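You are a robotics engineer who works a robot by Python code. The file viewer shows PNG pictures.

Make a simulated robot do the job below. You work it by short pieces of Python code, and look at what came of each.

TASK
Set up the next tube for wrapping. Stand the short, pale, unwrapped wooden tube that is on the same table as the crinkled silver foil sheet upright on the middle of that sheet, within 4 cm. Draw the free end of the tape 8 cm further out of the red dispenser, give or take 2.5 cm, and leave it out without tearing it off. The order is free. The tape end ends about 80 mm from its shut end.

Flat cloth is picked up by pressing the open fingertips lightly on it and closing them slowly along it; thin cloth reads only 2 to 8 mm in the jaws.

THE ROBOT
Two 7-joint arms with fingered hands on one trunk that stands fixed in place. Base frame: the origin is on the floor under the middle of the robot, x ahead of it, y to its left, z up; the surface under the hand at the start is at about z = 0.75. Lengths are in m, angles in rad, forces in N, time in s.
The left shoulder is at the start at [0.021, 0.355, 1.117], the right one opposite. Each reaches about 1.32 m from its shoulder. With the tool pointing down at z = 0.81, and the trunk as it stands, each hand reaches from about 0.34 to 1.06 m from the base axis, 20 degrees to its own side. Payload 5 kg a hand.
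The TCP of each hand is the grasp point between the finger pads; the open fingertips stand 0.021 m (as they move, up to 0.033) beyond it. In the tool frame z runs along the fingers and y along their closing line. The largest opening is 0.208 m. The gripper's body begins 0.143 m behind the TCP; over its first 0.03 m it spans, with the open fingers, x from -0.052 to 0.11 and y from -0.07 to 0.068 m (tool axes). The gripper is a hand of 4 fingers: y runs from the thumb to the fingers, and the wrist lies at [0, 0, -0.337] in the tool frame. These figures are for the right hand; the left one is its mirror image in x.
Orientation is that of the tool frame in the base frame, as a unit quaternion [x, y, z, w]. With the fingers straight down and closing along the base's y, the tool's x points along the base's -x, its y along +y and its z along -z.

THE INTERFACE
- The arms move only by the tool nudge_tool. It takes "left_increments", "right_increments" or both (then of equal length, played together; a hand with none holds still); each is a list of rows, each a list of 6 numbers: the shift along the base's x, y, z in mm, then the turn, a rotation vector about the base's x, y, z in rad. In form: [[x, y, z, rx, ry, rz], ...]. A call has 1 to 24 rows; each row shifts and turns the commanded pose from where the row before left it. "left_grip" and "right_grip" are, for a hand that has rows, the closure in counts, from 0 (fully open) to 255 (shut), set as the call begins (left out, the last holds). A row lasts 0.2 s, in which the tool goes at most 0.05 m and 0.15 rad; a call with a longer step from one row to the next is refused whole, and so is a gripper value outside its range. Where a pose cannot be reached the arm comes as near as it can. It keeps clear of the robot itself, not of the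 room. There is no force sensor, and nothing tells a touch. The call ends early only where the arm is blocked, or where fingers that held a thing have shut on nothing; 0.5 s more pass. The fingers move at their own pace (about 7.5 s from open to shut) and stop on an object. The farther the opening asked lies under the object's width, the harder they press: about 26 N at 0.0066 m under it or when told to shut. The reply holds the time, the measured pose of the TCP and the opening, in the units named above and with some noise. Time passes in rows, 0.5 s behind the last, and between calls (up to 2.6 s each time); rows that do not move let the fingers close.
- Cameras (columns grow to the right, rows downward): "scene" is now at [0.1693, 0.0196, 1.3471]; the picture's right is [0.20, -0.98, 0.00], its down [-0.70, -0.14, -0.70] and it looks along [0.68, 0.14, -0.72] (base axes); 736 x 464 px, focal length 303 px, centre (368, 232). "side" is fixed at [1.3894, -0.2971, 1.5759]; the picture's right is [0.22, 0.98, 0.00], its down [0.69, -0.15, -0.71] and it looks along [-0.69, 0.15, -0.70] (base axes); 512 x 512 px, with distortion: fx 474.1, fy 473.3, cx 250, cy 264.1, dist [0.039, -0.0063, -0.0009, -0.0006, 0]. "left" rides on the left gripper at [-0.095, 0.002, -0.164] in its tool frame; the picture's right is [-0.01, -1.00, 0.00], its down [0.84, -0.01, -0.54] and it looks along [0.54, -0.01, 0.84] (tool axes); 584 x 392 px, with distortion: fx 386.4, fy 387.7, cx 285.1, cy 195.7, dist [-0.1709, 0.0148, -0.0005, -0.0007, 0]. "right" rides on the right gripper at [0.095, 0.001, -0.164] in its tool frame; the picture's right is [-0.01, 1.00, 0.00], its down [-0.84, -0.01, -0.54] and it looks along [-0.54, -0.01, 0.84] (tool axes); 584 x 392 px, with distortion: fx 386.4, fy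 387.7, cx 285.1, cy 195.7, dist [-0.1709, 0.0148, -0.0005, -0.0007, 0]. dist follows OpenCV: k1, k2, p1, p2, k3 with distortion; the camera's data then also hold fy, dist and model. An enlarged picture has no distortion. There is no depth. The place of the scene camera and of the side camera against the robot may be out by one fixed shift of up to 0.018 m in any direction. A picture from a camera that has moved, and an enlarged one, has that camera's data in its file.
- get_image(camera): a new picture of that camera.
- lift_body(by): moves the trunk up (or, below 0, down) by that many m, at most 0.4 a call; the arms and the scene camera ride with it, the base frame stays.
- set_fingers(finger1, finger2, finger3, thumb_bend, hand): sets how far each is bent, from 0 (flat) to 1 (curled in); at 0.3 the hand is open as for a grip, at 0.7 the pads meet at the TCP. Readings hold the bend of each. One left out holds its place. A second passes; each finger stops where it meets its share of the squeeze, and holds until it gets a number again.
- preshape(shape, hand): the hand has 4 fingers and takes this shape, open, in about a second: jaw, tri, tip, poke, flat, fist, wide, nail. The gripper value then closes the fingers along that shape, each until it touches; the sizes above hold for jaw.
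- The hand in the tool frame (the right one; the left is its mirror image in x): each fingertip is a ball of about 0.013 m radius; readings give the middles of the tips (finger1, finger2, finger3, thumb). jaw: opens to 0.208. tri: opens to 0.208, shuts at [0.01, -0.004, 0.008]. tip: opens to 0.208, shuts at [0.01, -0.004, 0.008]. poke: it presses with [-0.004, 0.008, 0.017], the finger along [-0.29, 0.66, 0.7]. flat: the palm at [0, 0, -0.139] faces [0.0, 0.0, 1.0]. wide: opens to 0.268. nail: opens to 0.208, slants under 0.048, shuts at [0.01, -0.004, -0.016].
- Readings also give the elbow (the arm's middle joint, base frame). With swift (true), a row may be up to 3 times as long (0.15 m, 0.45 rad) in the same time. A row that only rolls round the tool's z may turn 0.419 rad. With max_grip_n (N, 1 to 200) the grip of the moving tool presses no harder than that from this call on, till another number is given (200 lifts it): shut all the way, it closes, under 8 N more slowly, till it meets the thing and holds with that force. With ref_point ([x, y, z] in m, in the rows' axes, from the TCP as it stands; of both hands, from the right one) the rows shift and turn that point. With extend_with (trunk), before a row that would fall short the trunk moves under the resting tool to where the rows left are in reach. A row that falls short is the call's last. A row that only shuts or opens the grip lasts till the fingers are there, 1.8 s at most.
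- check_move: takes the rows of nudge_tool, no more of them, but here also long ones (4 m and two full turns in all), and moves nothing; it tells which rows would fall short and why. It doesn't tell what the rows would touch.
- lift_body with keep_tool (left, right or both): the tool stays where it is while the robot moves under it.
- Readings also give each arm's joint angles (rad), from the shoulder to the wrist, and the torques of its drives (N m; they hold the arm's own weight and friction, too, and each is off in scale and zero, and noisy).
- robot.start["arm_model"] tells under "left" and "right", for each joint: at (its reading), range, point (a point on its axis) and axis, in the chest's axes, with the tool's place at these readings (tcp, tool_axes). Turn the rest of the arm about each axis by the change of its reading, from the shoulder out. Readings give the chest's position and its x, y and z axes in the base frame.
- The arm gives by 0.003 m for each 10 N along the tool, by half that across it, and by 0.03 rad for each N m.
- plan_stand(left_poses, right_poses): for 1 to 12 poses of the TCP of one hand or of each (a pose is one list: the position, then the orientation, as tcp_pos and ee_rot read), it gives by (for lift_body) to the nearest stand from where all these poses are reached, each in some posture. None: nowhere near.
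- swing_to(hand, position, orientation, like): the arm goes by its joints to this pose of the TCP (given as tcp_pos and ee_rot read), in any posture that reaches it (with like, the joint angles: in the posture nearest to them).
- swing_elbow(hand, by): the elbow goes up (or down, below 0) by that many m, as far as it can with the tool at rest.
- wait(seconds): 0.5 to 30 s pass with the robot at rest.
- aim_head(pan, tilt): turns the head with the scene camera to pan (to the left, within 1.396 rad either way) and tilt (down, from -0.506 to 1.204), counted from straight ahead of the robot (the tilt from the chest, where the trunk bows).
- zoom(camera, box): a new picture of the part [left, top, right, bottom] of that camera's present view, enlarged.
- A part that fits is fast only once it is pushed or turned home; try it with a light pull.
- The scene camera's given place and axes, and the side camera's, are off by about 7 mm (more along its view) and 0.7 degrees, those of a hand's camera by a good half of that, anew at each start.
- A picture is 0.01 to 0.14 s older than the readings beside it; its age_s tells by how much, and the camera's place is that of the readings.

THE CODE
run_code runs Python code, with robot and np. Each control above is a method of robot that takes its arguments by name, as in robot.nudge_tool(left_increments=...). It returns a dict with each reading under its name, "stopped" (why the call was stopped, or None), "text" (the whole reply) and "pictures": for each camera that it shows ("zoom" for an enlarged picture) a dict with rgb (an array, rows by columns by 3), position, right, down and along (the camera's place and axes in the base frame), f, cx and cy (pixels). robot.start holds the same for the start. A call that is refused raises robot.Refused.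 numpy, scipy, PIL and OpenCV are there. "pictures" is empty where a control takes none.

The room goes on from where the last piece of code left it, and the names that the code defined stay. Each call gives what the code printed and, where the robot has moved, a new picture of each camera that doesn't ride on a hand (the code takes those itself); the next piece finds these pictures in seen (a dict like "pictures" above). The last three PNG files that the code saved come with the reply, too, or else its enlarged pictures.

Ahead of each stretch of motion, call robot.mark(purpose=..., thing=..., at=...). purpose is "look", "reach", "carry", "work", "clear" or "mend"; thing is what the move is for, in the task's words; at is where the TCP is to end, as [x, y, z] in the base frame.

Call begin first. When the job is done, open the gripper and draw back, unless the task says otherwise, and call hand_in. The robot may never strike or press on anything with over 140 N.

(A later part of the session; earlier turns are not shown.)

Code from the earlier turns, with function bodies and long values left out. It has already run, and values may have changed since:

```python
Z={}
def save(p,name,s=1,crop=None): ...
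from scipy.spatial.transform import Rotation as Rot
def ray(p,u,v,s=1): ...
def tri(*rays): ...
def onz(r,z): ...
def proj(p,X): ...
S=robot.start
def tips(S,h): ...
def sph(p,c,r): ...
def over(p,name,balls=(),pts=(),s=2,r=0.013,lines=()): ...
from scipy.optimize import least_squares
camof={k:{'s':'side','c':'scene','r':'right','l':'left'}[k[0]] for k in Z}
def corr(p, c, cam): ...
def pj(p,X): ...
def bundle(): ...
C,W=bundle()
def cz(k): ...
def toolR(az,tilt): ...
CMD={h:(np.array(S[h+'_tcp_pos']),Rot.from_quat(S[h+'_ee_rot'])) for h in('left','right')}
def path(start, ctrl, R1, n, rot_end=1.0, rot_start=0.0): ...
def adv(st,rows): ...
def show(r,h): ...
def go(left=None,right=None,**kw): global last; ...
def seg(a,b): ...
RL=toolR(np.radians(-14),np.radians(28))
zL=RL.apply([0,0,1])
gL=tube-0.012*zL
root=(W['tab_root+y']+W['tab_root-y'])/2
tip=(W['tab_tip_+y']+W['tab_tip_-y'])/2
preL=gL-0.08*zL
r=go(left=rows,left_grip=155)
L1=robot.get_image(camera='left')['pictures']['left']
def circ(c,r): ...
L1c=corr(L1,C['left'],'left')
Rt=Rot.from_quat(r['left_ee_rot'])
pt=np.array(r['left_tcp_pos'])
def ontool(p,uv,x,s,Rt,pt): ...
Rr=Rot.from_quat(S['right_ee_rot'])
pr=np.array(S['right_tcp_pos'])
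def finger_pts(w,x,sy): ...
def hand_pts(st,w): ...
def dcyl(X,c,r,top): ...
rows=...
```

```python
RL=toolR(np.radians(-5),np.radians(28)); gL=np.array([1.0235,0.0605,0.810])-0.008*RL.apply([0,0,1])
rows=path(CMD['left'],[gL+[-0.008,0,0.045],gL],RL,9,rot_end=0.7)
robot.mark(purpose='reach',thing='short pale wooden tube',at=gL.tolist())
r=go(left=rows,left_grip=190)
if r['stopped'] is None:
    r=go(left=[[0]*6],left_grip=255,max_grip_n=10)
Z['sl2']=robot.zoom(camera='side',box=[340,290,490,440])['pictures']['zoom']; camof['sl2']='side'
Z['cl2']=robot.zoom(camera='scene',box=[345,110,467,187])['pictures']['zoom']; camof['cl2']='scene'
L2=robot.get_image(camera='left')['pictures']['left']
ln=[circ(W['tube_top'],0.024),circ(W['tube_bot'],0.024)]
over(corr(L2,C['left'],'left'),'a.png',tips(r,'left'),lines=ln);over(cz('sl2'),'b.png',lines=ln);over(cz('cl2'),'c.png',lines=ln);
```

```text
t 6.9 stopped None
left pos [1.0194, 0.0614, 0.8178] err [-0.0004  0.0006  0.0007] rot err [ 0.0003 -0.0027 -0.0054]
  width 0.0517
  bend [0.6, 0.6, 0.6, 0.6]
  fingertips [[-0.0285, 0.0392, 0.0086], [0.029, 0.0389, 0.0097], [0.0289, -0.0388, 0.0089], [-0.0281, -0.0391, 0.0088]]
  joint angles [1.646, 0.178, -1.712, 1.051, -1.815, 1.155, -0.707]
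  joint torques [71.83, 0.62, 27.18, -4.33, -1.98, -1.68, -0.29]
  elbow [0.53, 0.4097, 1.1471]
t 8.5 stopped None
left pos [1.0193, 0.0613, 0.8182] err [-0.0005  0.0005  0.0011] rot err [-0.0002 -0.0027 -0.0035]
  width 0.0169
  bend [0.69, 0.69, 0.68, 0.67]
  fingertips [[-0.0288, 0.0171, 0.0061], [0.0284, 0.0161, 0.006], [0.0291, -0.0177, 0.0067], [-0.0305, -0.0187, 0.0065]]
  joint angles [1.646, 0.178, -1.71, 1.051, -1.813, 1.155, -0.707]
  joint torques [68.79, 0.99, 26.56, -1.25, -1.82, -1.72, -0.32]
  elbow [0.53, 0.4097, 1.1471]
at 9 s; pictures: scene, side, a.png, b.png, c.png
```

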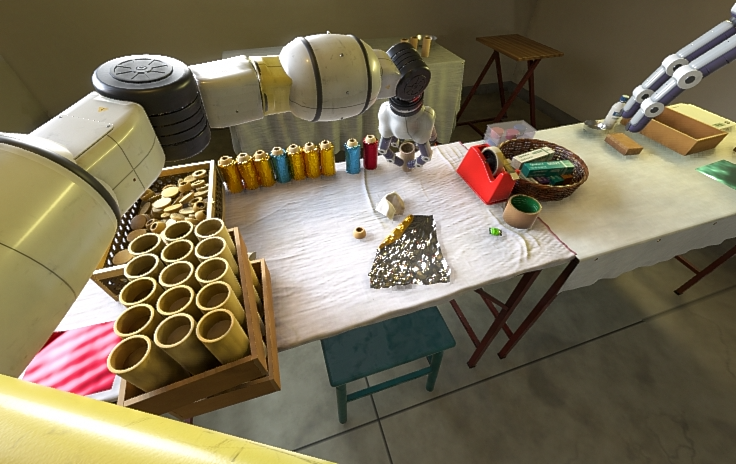

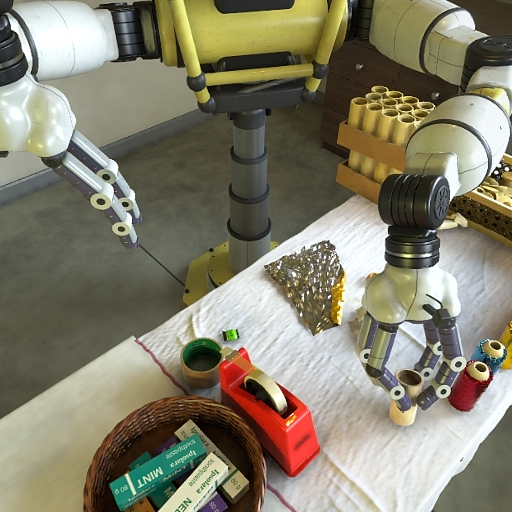

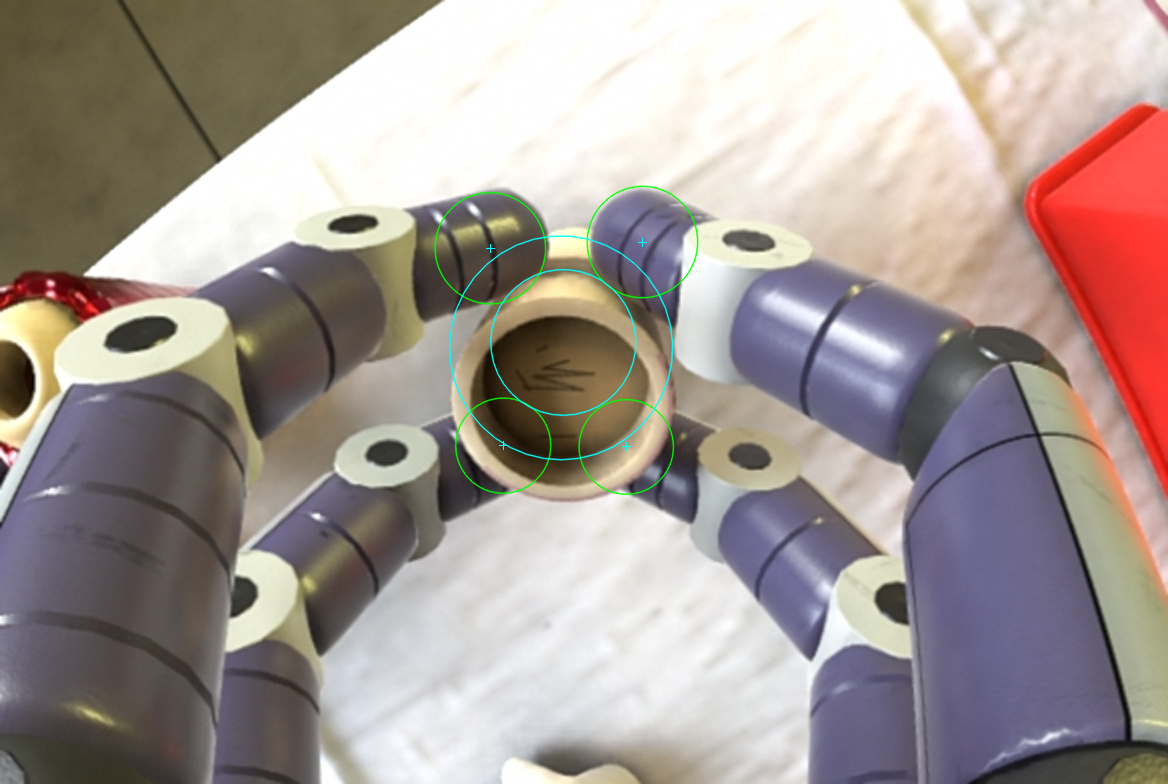

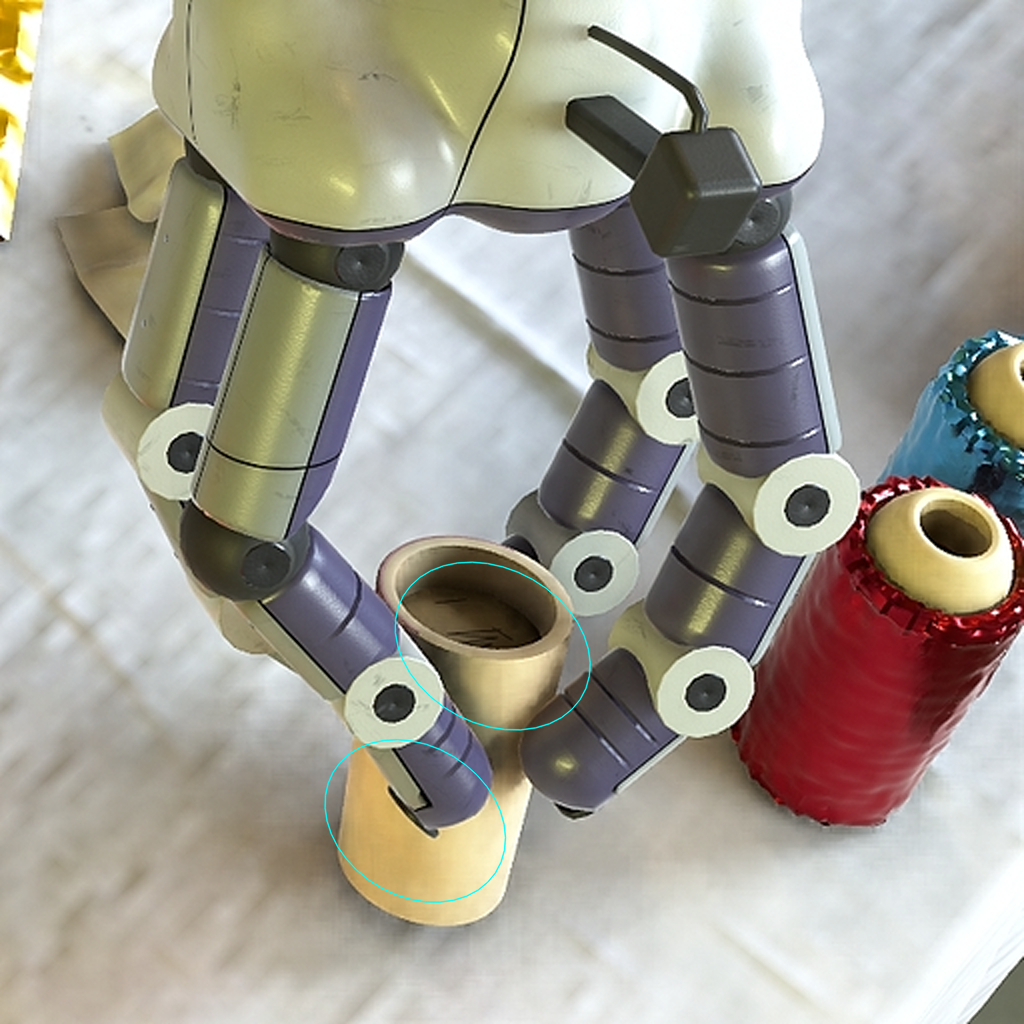

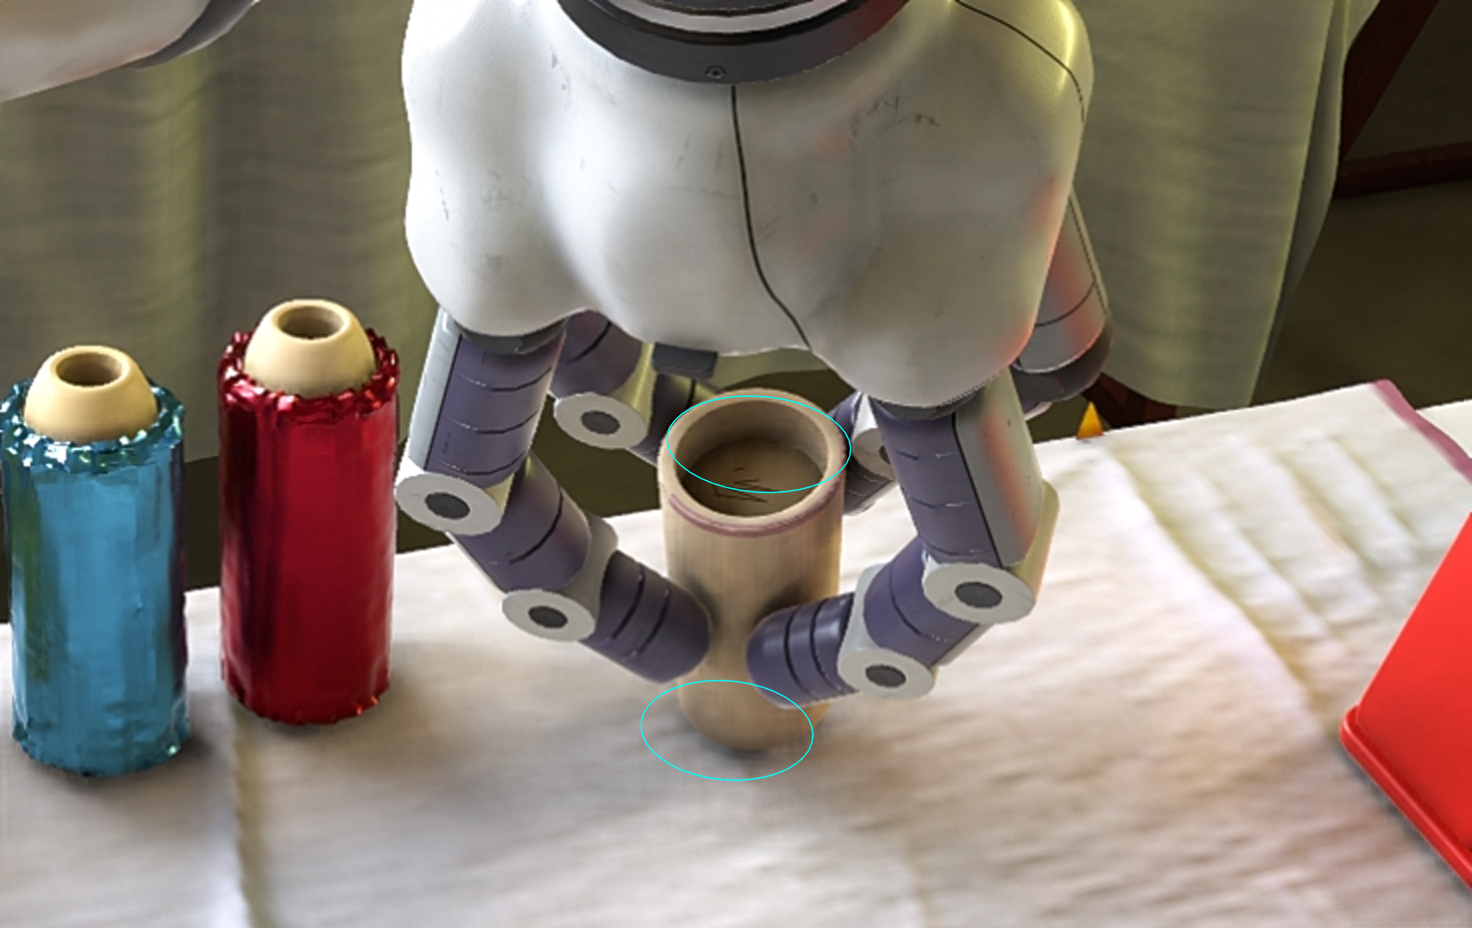

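```python
L2c=corr(L2,C['left'],'left')
top,e=tri(ray(cz('sl2'),475,597,2),ray(cz('cl2'),752,458,2),ray(L2c,563,394,2)); print(top,e)
def fit_tube(obs,x0):
    # obs: (picture, u, v, kind) kind: 'in' inner rim, 'side' outline, 'bot' bottom rim
    def res(x):
        T=x[:3]; a=np.array([x[3],x[4],1]);a/=np.linalg.norm(a); out=[]
        for p,u,v,k in obs:
            o,d=ray(p,u,v,2)
            if k=='side':
                n=np.cross(d,a);out.append(abs((o-T)@n)/np.linalg.norm(n)-0.0238)
            else:
                c,rr=(T,RIN) if k=='in' else (T-HT*a,0.0233)
                X=o+d*((c-o)@a)/(d@a); out.append((np.linalg.norm(X-c)-rr)*abs(d@a))
        return np.array(out)*1000
    s=least_squares(res,x0,x_scale=[.001]*3+[.01]*2); a=np.array([s.x[3],s.x[4],1]);a/=np.linalg.norm(a)
    print('res',s.fun.round(1)); return s.x[:3],a
HT=0.0915
RIN=np.mean([np.linalg.norm(onz(ray(cz('st'),*uv,2),0.8438)-W['tube_top']) for uv in[(420,325),(705,385),(530,231),(595,477)]]);print(RIN)
obs=[(cz('sl2'),*q) for q in[(392,580,'in'),(560,612,'in'),(455,545,'in'),(495,649,'in'),(340,840,'side'),(510,880,'side'),(565,660,'side'),(440,925,'bot'),(370,897,'bot')]]
obs+=[(cz('cl2'),*q) for q in[(676,455,'in'),(828,462,'in'),(750,401,'in'),(755,516,'in'),(665,540,'side'),(840,560,'side'),(755,750,'bot')]]
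obs+=[(L2c,*q) for q in[(470,400,'in'),(657,398,'in'),(565,315,'in'),(563,486,'in')]]
T,a=fit_tube(obs,np.r_[top,-0.25,0]); print(T,a,np.degrees(np.arccos(a[2])),'bottom',T-HT*a)
Rt=Rot.from_quat(r['left_ee_rot']); pt=np.array(r['left_tcp_pos']); a_t=Rt.inv().apply(a); T_t=Rt.inv().apply(T-pt); print(a_t,T_t)
```

```text
[1.0135 0.0614 0.8463] [0.0011184210523720107, 0.0005023553782593685, 0.0012535052747203017]
0.019916204332385577
res [ 0.3  0.5 -0.2 -0.2 -1.6 -2.1  0.2 -0.2 -0.6 -0.1 -0.3 -0.6  0.3 -0.8 -0.3 -0.7 -0.1 -0.1 -0.1 -0.7]
[1.0123 0.0614 0.8469] [-0.29    0.0593  0.9552] 17.218304753011477 bottom [1.0388 0.056  0.7595]
[-0.1913  0.0328 -0.981 ] [-0.0074 -0.0005 -0.0286]
at 9 s; pictures: none, as the robot has not moved
```

```python
def upright(a):
    w=np.cross(a,[0,0,1.]); return Rot.from_rotvec(w/np.linalg.norm(w)*np.arccos(a[2]))
RL2=upright(a)*CMD['left'][1]
foil=np.array([0.678,0.008,0.752]); B_t=T_t-HT*a_t
pL=foil-RL2.apply(B_t); print(pL)
p0=CMD['left'][0]
rows=path(CMD['left'],[p0+[-0.02,-0.005,0.16],pL+[0.02,0,0.17],pL+[0,0,0.025]],RL2,22,rot_start=0.1,rot_end=0.85)
bs=np.array([(lambda st:st[0]+st[1].apply(B_t))(adv(CMD['left'],rows[:i])) for i in range(0,23,2)]);print(bs)
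ck=robot.check_move(left_increments=rows)['text'];print(ck)
if ck.startswith('every row'):
    robot.mark(purpose='carry',thing='short pale wooden tube',at=pL.tolist())
    r=go(left=rows)
    def zm(k,cam,box): Z[k]=robot.zoom(camera=cam,box=box)['pictures']['zoom']; camof[k]=cam; return cz(k)
    zm('sl3','side',[255,205,375,325]); zm('cl3','scene',[345,205,487,295])
    L3c=corr(robot.get_image(camera='left')['pictures']['left'],C['left'],'left')
    Rt=Rot.from_quat(r['left_ee_rot']); pt=np.array(r['left_tcp_pos'])
    ln=[circ(pt+Rt.apply(T_t),0.024),circ(pt+Rt.apply(B_t),0.023)]
    over(L3c,'a.png',lines=ln);over(cz('sl3'),'b.png',pts=[foil],lines=ln);over(cz('cl3'),'c.png',pts=[foil],lines=ln)
```

```text
[0.6765 0.0095 0.814 ]
[[1.0392 0.0556 0.7584]
 [1.0374 0.0552 0.7688]
 [1.0276 0.0536 0.7959]
 [1.0007 0.0497 0.8302]
 [0.9547 0.0433 0.8597]
 [0.8955 0.0353 0.8773]
 [0.8315 0.0267 0.8809]
 [0.7705 0.0188 0.8701]
 [0.721  0.0126 0.846 ]
 [0.6909 0.0092 0.8142]
 [0.68   0.0081 0.7874]
 [0.678  0.008  0.777 ]]
every row is in reach
left fingertips at the last pose, as now bent (base frame): [[0.708, 0.024, 0.84], [0.651, 0.029, 0.829], [0.648, -0.005, 0.827], [0.706, -0.01, 0.838]]
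t 13.3 stopped None
left pos [0.6761, 0.0115, 0.8406] err [-0.0004  0.002   0.0016] rot err [0.0012 0.0029 0.0012]
  width 0.0168
  bend [0.69, 0.69, 0.69, 0.67]
  fingertips [[-0.0295, 0.0157, 0.0065], [0.0284, 0.0161, 0.006], [0.0291, -0.0177, 0.0067], [-0.0301, -0.0169, 0.0065]]
  joint angles [1.763, 0.29, -1.681, 1.742, -1.595, 1.48, -0.213]
  joint torques [54.72, 2.61, 29.54, -2.38, -1.43, -0.26, -0.26]
  elbow [0.5121, 0.4658, 1.2066]
at 13 s; pictures: scene, side, a.png, b.png, c.png
```

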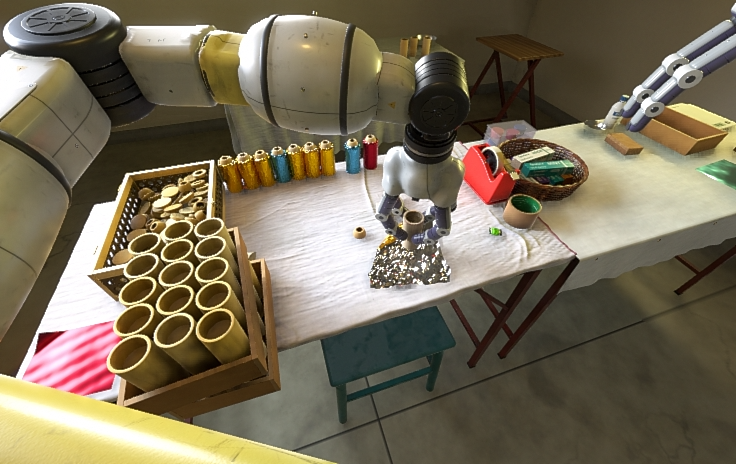

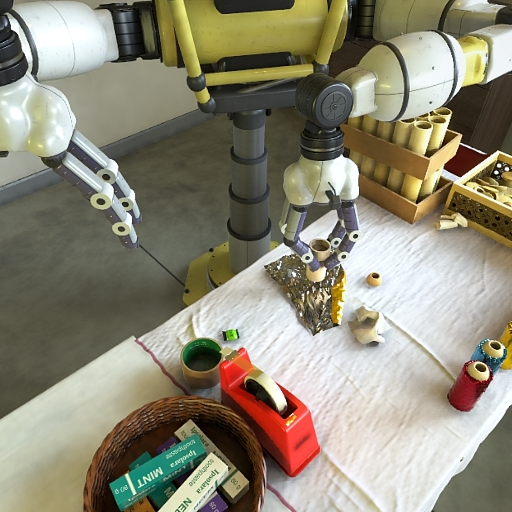

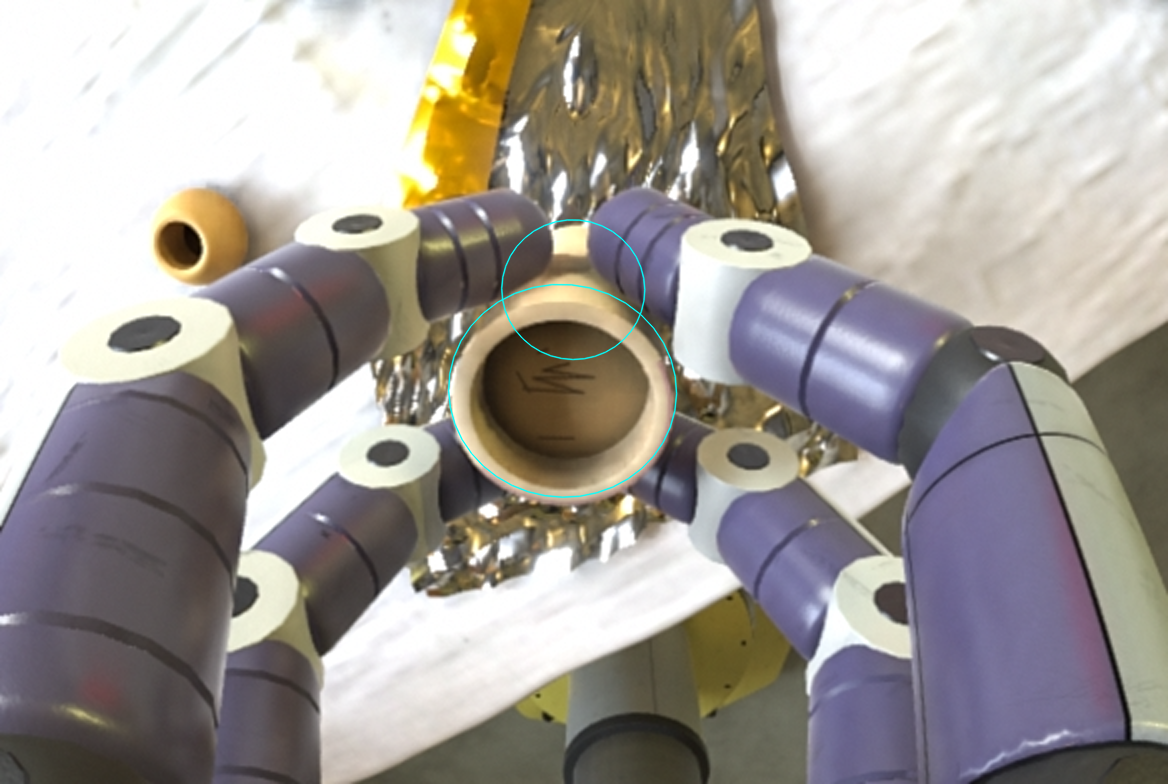

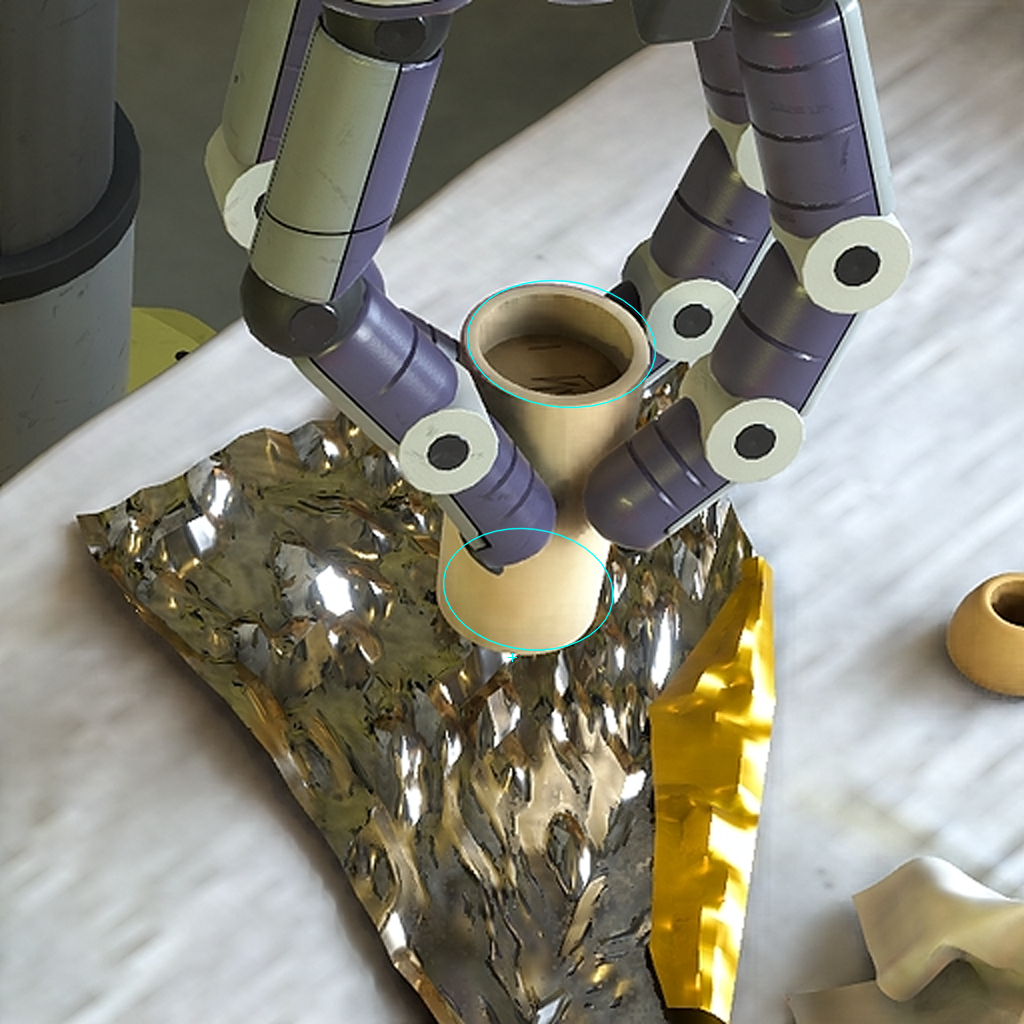

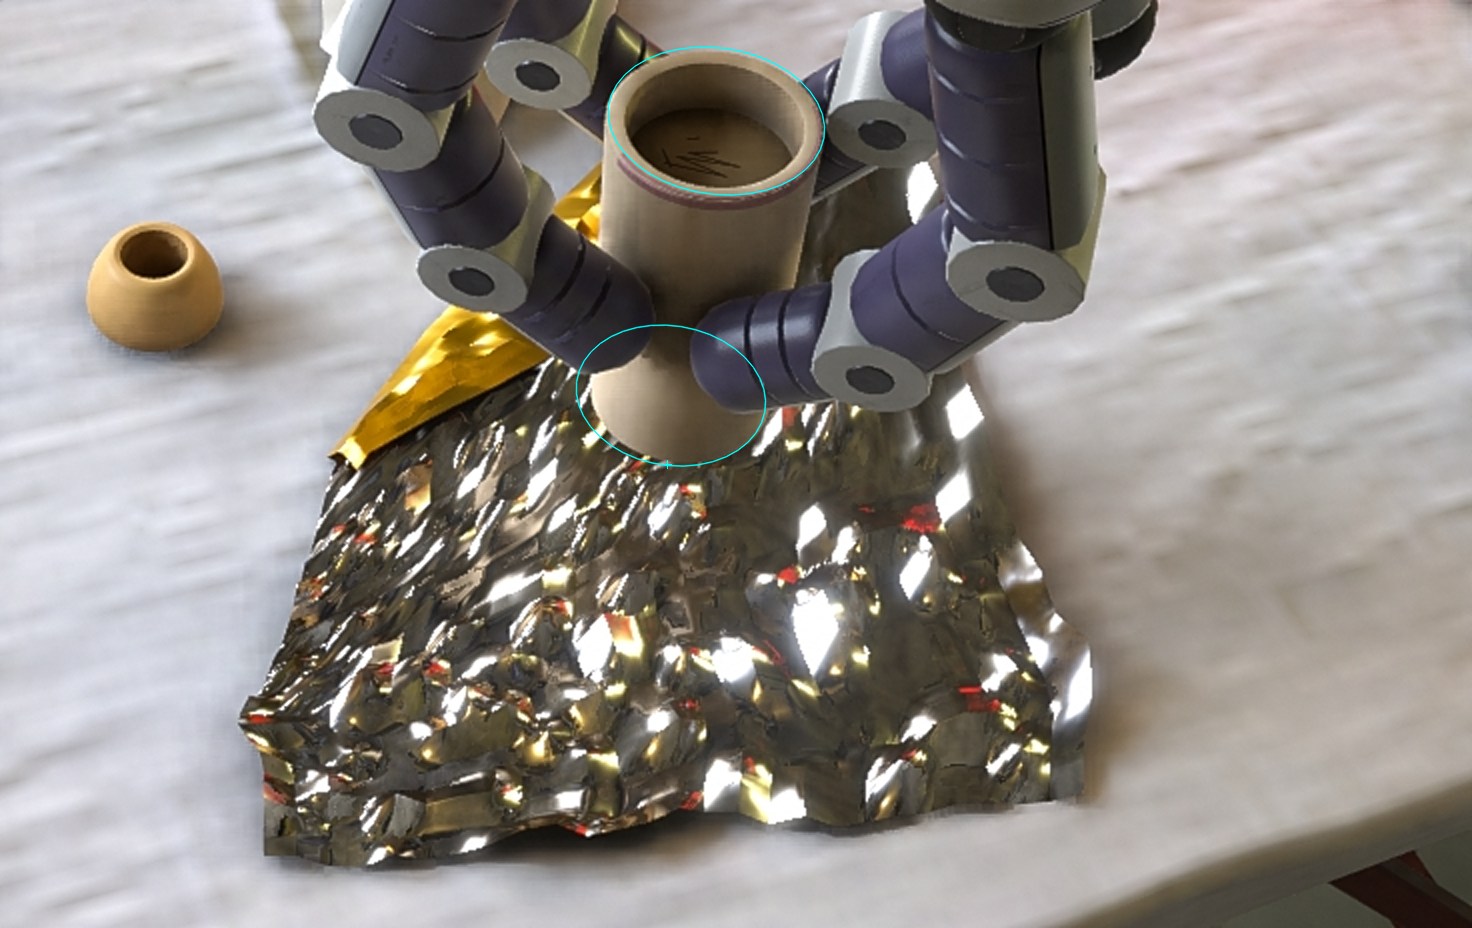

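```python
rows=path(CMD['left'],[pL+[0,0,-0.0005]],Rot.from_rotvec([0.015,0,0])*RL2,6)
r=go(left=rows)
if r['stopped'] is None:
    outL=np.array([0.66,0.10,0.98])
    robot.mark(purpose='clear',thing='short pale wooden tube',at=outL.tolist())
    r=go(left=[[0]*6],left_grip=188)
zm('sl4','side',[255,205,375,325]); zm('cl4','scene',[345,205,487,295])
ln=[circ(foil+[0,0,HT],0.024),circ(foil,0.023)]
over(cz('sl4'),'b.png',pts=[foil],lines=ln);over(cz('cl4'),'c.png',pts=[foil],lines=ln);
```

```text
t 14.9 stopped None
left pos [0.6756, 0.0098, 0.8153] err [-0.0009  0.0003  0.0018] rot err [-0.0021 -0.0036  0.0023]
  width 0.0171
  bend [0.69, 0.69, 0.69, 0.67]
  fingertips [[-0.0295, 0.0157, 0.0065], [0.0289, 0.0172, 0.006], [0.0285, -0.0165, 0.0068], [-0.0305, -0.0159, 0.0058]]
  joint angles [1.74, 0.279, -1.702, 1.742, -1.628, 1.464, -0.199]
  joint torques [53.71, 1.1, 27.42, -0.25, -1.09, -0.03, -0.22]
  elbow [0.5134, 0.4563, 1.1933]
t 16.1 stopped None
left pos [0.6755, 0.0098, 0.815] err [-0.001   0.0003  0.0015] rot err [-0.0041 -0.0035  0.0021]
  width 0.0557
  bend [0.59, 0.6, 0.59, 0.59]
  fingertips [[-0.0289, 0.04, 0.0076], [0.0284, 0.0393, 0.008], [0.0291, -0.0399, 0.0081], [-0.0292, -0.0396, 0.0083]]
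  joint angles [1.738, 0.279, -1.703, 1.744, -1.628, 1.464, -0.199]
  joint torques [52.91, 3.92, 30.54, -1.61, -1.34, -0.11, 0.02]
  elbow [0.5152, 0.4624, 1.1912]
at 16 s; pictures: scene, side, b.png, c.png
```

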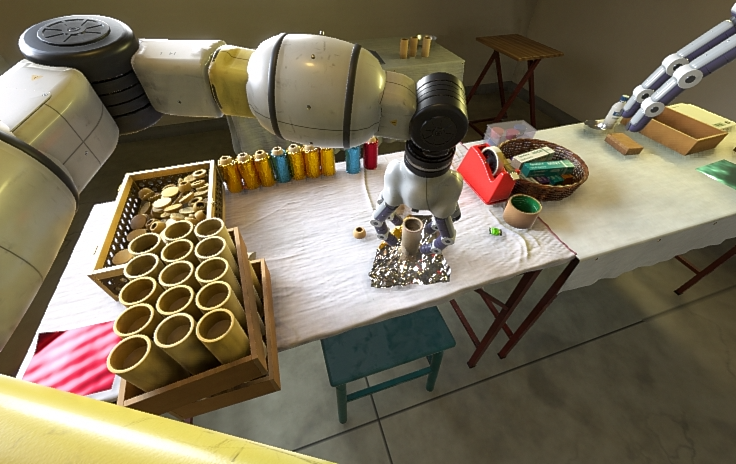

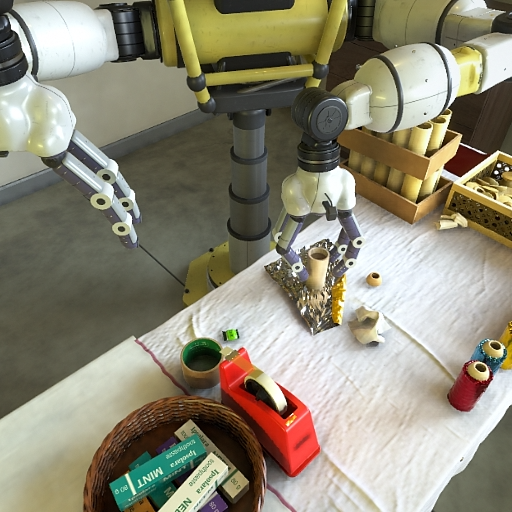

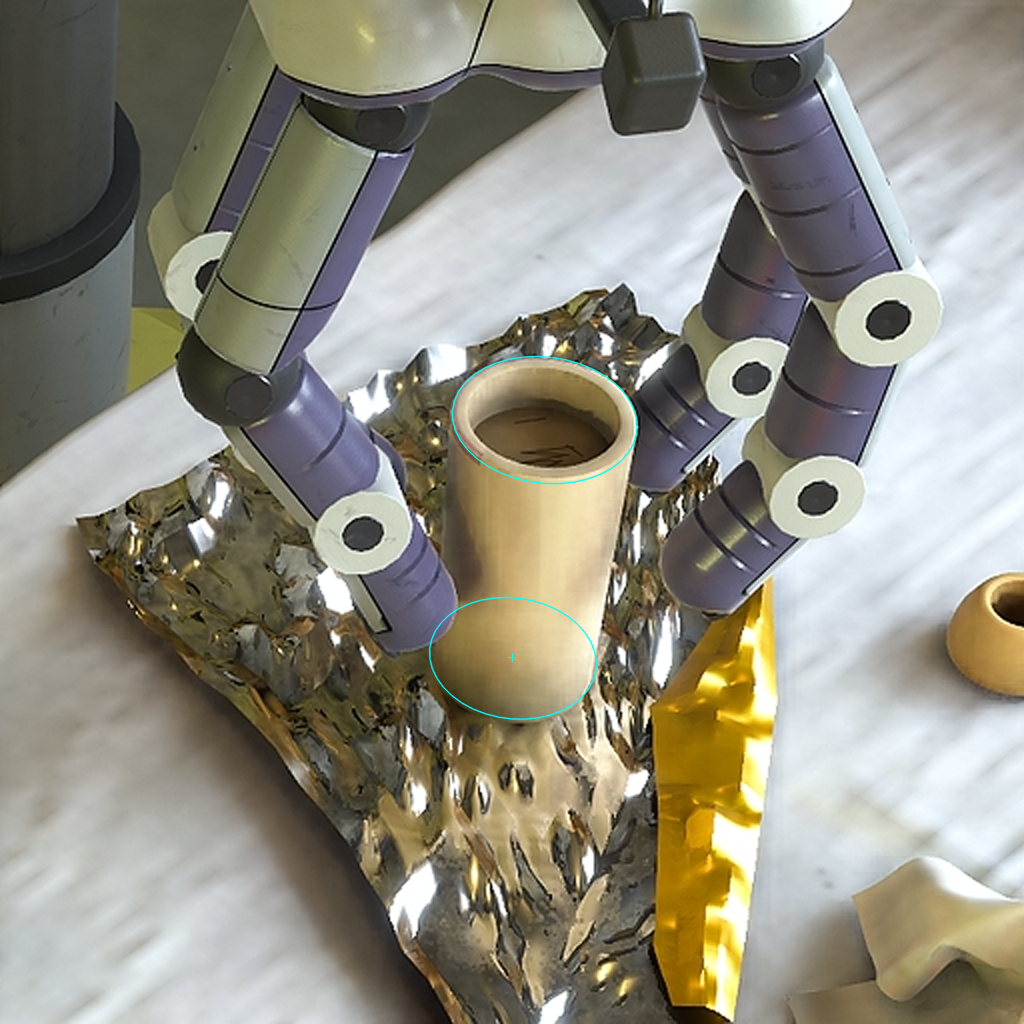

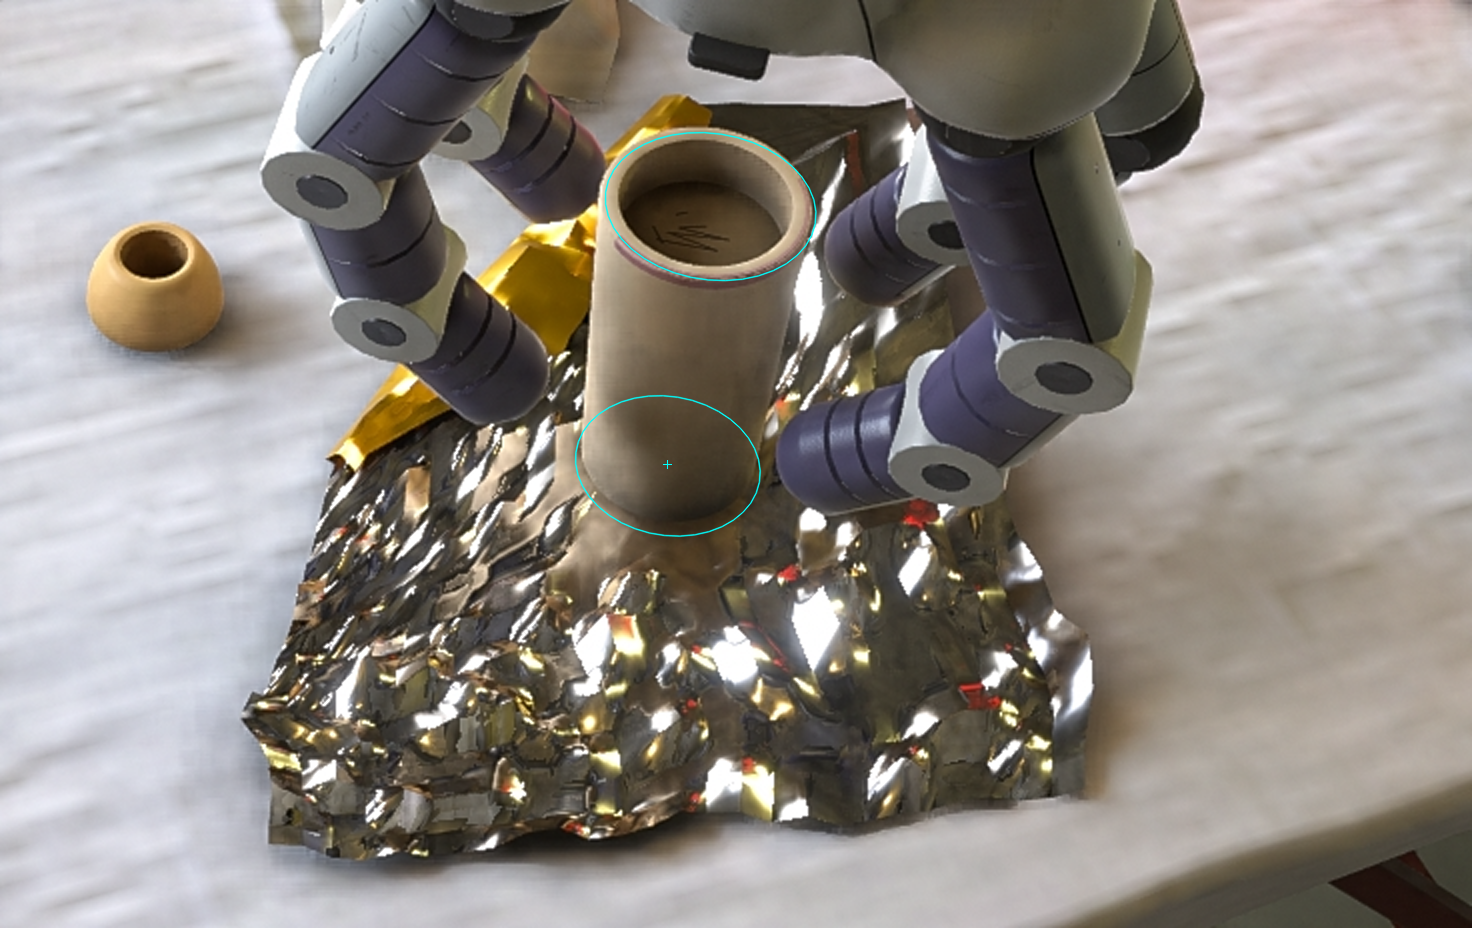

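```python
p0=CMD['left'][0]
rowsL=path(CMD['left'],[p0+[0,0,0.09],p0+[0,0,0.15],outL],CMD['left'][1],10)
az=np.radians(30);uu=-np.array([np.cos(az),np.sin(az),0]); vv=np.array([-np.sin(az),np.cos(az),0])
RR=toolR(az,0.0); PIN=np.array([-0.029,0,0.0075])
gT=tip+0.36*(root-tip); gR=gT-RR.apply(PIN); preR=gR+[0,0,0.035]+0.008*uu
rowsR=path(CMD['right'],[preR+[0,0,0.12]+0.03*uu,preR],RR,24,rot_end=0.85)
c1=robot.check_move(left_increments=rowsL)['text'];c2=robot.check_move(right_increments=rowsR)['text'];print(c1,c2,gR)
if c1.startswith('every') and c2.startswith('every'):
    r=go(left=rowsL,left_grip=0)
    robot.mark(purpose='reach',thing='free end of the tape',at=gR.tolist())
    r=go(right=rowsR,right_grip=203)
    rR1=r
    zm('r1','right',[170,150,400,304]); zm('s5','side',[190,300,290,400]); zm('c5','scene',[450,135,572,212])
    tabp=[W[k] for k in('tab_tip_+y','tab_tip_-y','tab_root-y','tab_root+y','cut_back+y','cut_back-y')]
    over(cz('r1'),'a.png',tips(r,'right')[1:3],tabp);over(cz('s5'),'b.png',tips(r,'right'),tabp);over(cz('c5'),'c.png',tips(r,'right'),tabp)
```

```text
every row is in reach
left fingertips at the last pose, as now bent (base frame): [[0.693, 0.138, 0.98], [0.637, 0.143, 0.969], [0.629, 0.064, 0.965], [0.687, 0.058, 0.977]] every row is in reach
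right fingertips at the last pose, as now bent (base frame): [[0.784, -0.175, 0.896], [0.834, -0.146, 0.896], [0.951, -0.347, 0.896], [0.901, -0.377, 0.897]] [ 0.8742 -0.2567  0.8708]
t 18.4 stopped None
left pos [0.6604, 0.1004, 0.9802] err [0.0004 0.0004 0.0002] rot err [-0.008  -0.0053 -0.0003]
  width 0.2074
  bend [0.3, 0.3, 0.3, 0.3]
  fingertips [[-0.0296, 0.1165, 0.008], [0.0282, 0.1159, 0.009], [0.0279, -0.1159, 0.0079], [-0.0297, -0.1163, 0.0086]]
  joint angles [1.911, 0.456, -1.58, 1.824, -1.445, 1.609, -0.3]
  joint torques [49.83, -1.44, 26.15, -7.08, -1.46, -0.26, -0.57]
  elbow [0.4714, 0.5457, 1.2684]
t 23.5 stopped None
right pos [0.8675, -0.2632, 0.905] err [ 0.0003 -0.0025 -0.0008] rot err [-0.0024  0.0014  0.0003]
  width 0.0421
  bend [0.62, 0.62, 0.62, 0.62]
  fingertips [[0.0288, 0.0345, 0.0076], [-0.0294, 0.0338, 0.0078], [-0.0297, -0.0332, 0.0077], [0.0286, -0.0339, 0.009]]
  joint angles [1.763, 0.445, -1.644, 1.161, -1.419, 1.646, 1.763]
  joint torques [69.54, -3.31, 26.19, -2.77, -0.49, -0.39, -0.12]
  elbow [0.4885, -0.5412, 1.2006]
at 23 s; pictures: scene, side, a.png, b.png, c.png
```

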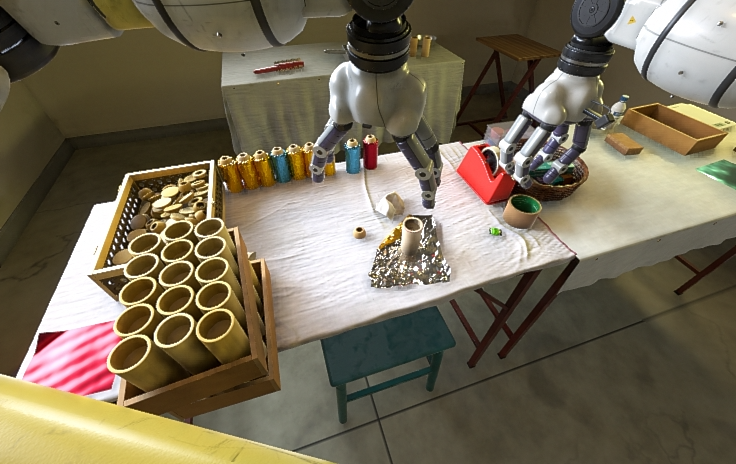

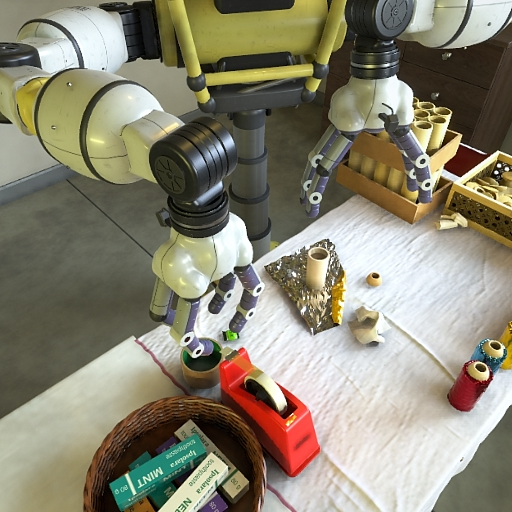

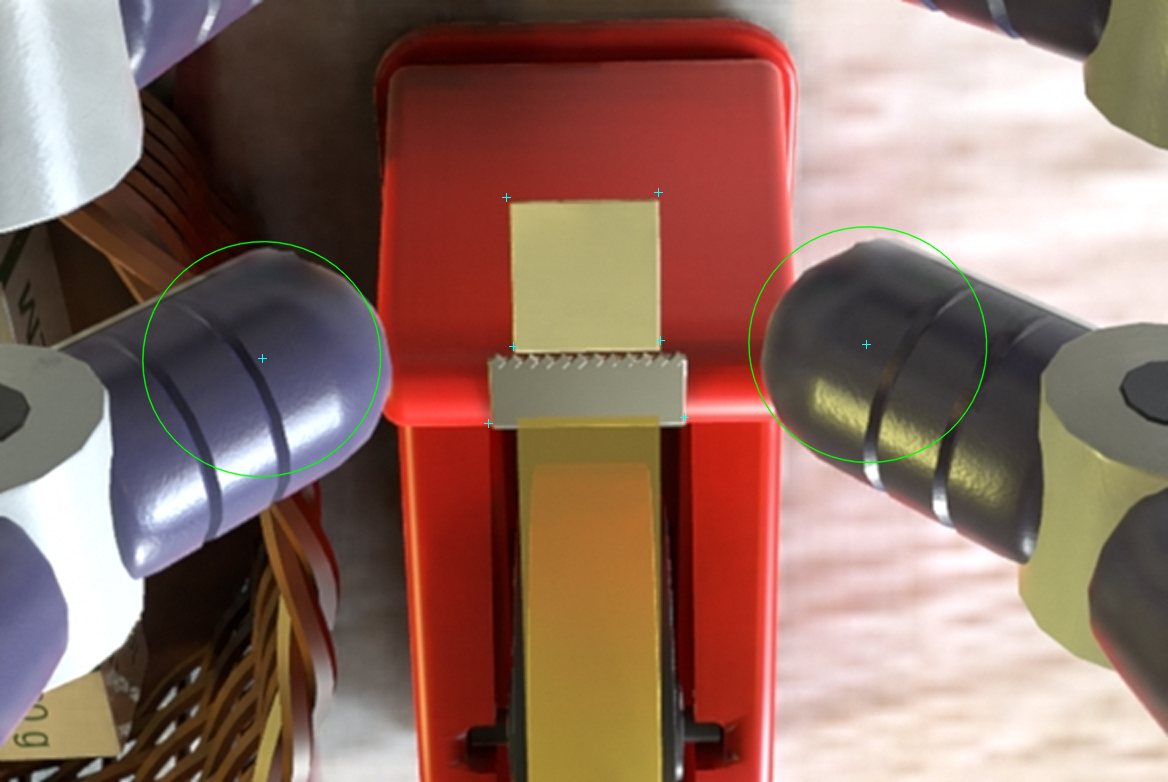

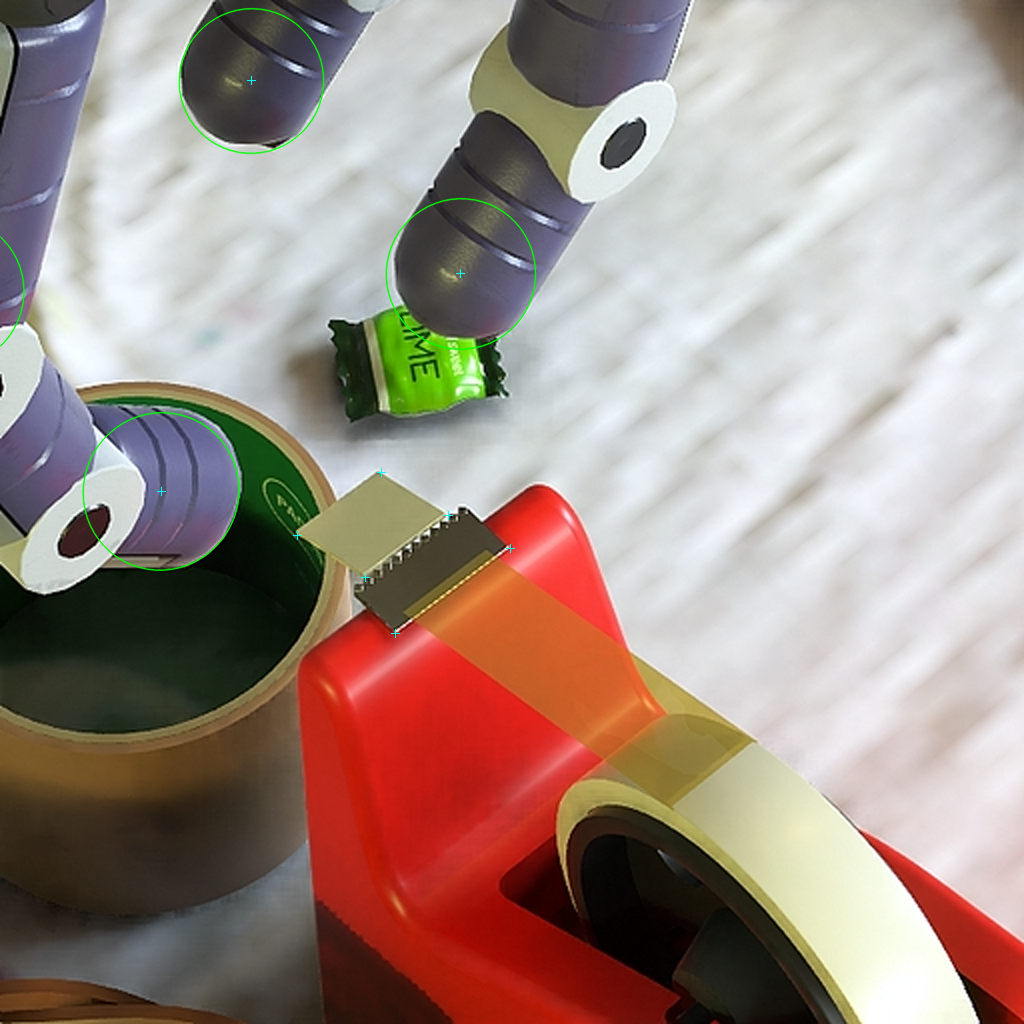

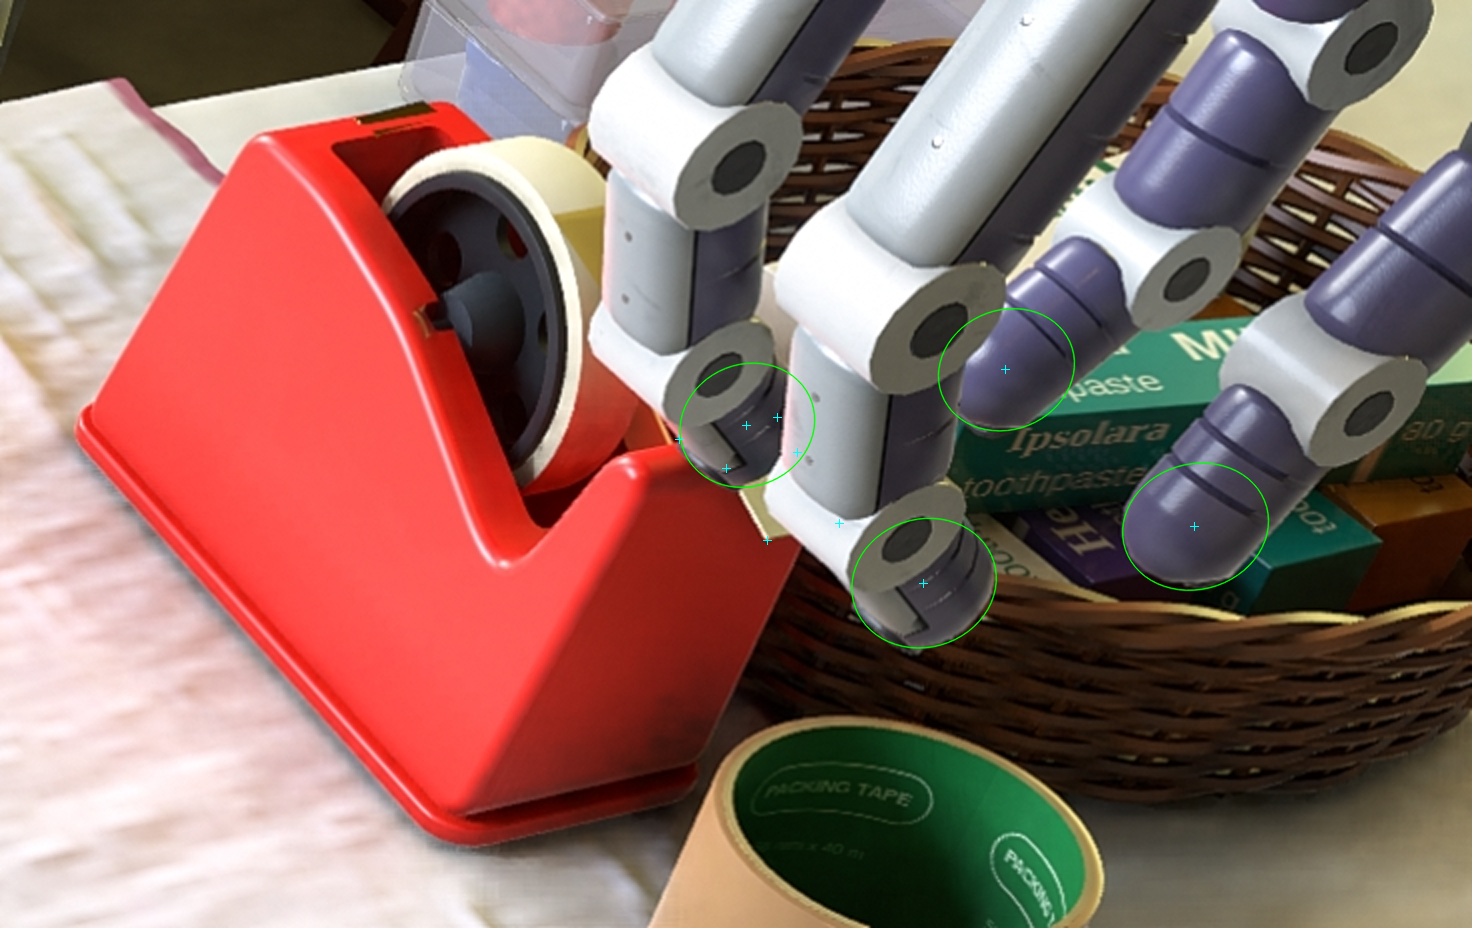

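```python
gR2=gR+0.0014*vv-0.0005*uu
r=go(right=path(CMD['right'],[gR2+[0,0,0.012],gR2],RR,6),right_grip=212)
if r['stopped'] is None:
    r=go(right=[[0]*6],right_grip=255,max_grip_n=10)
def look(n):
    zm('r%d'%n,'right',[170,130,400,284]); zm('sT%d'%n,'side',[175,300,275,400]); zm('cT%d'%n,'scene',[450,145,572,222])
    over(cz('r%d'%n),'a.png',tips(r,'right')[1:3],tabp);over(cz('sT%d'%n),'b.png',(),tabp);over(cz('cT%d'%n),'c.png',(),tabp)
look(2); rR2=r
```

```text
t 25.1 stopped None
right pos [0.8734, -0.2551, 0.8713] err [-0.0005  0.0001  0.0005] rot err [0.     0.     0.0003]
  width 0.0358
  bend [0.64, 0.64, 0.63, 0.63]
  fingertips [[0.0291, 0.0296, 0.0068], [-0.0288, 0.0299, 0.0082], [-0.0297, -0.0303, 0.008], [0.0292, -0.0302, 0.0082]]
  joint angles [1.737, 0.429, -1.674, 1.147, -1.422, 1.597, 1.759]
  joint torques [69.68, -3.81, 26.11, -3.27, -0.51, -0.59, -0.15]
  elbow [0.4951, -0.5333, 1.1911]
t 27.2 stopped None
right pos [0.8732, -0.2552, 0.871] err [-0.0007  0.      0.0002] rot err [0.     0.     0.0003]
  width 0.0029
  bend [0.7, 0.68, 0.67, 0.7]
  fingertips [[0.0293, 0.0123, 0.0085], [-0.0287, 0.0189, 0.0081], [-0.0285, -0.0217, 0.0078], [0.0288, -0.0094, 0.0074]]
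  joint angles [1.737, 0.429, -1.674, 1.148, -1.422, 1.599, 1.761]
  joint torques [70.07, -3.55, 26.43, -3.3, -0.37, -0.61, -0.2]
  elbow [0.4951, -0.5333, 1.1911]
at 27 s; pictures: scene, side, a.png, b.png, c.png
```

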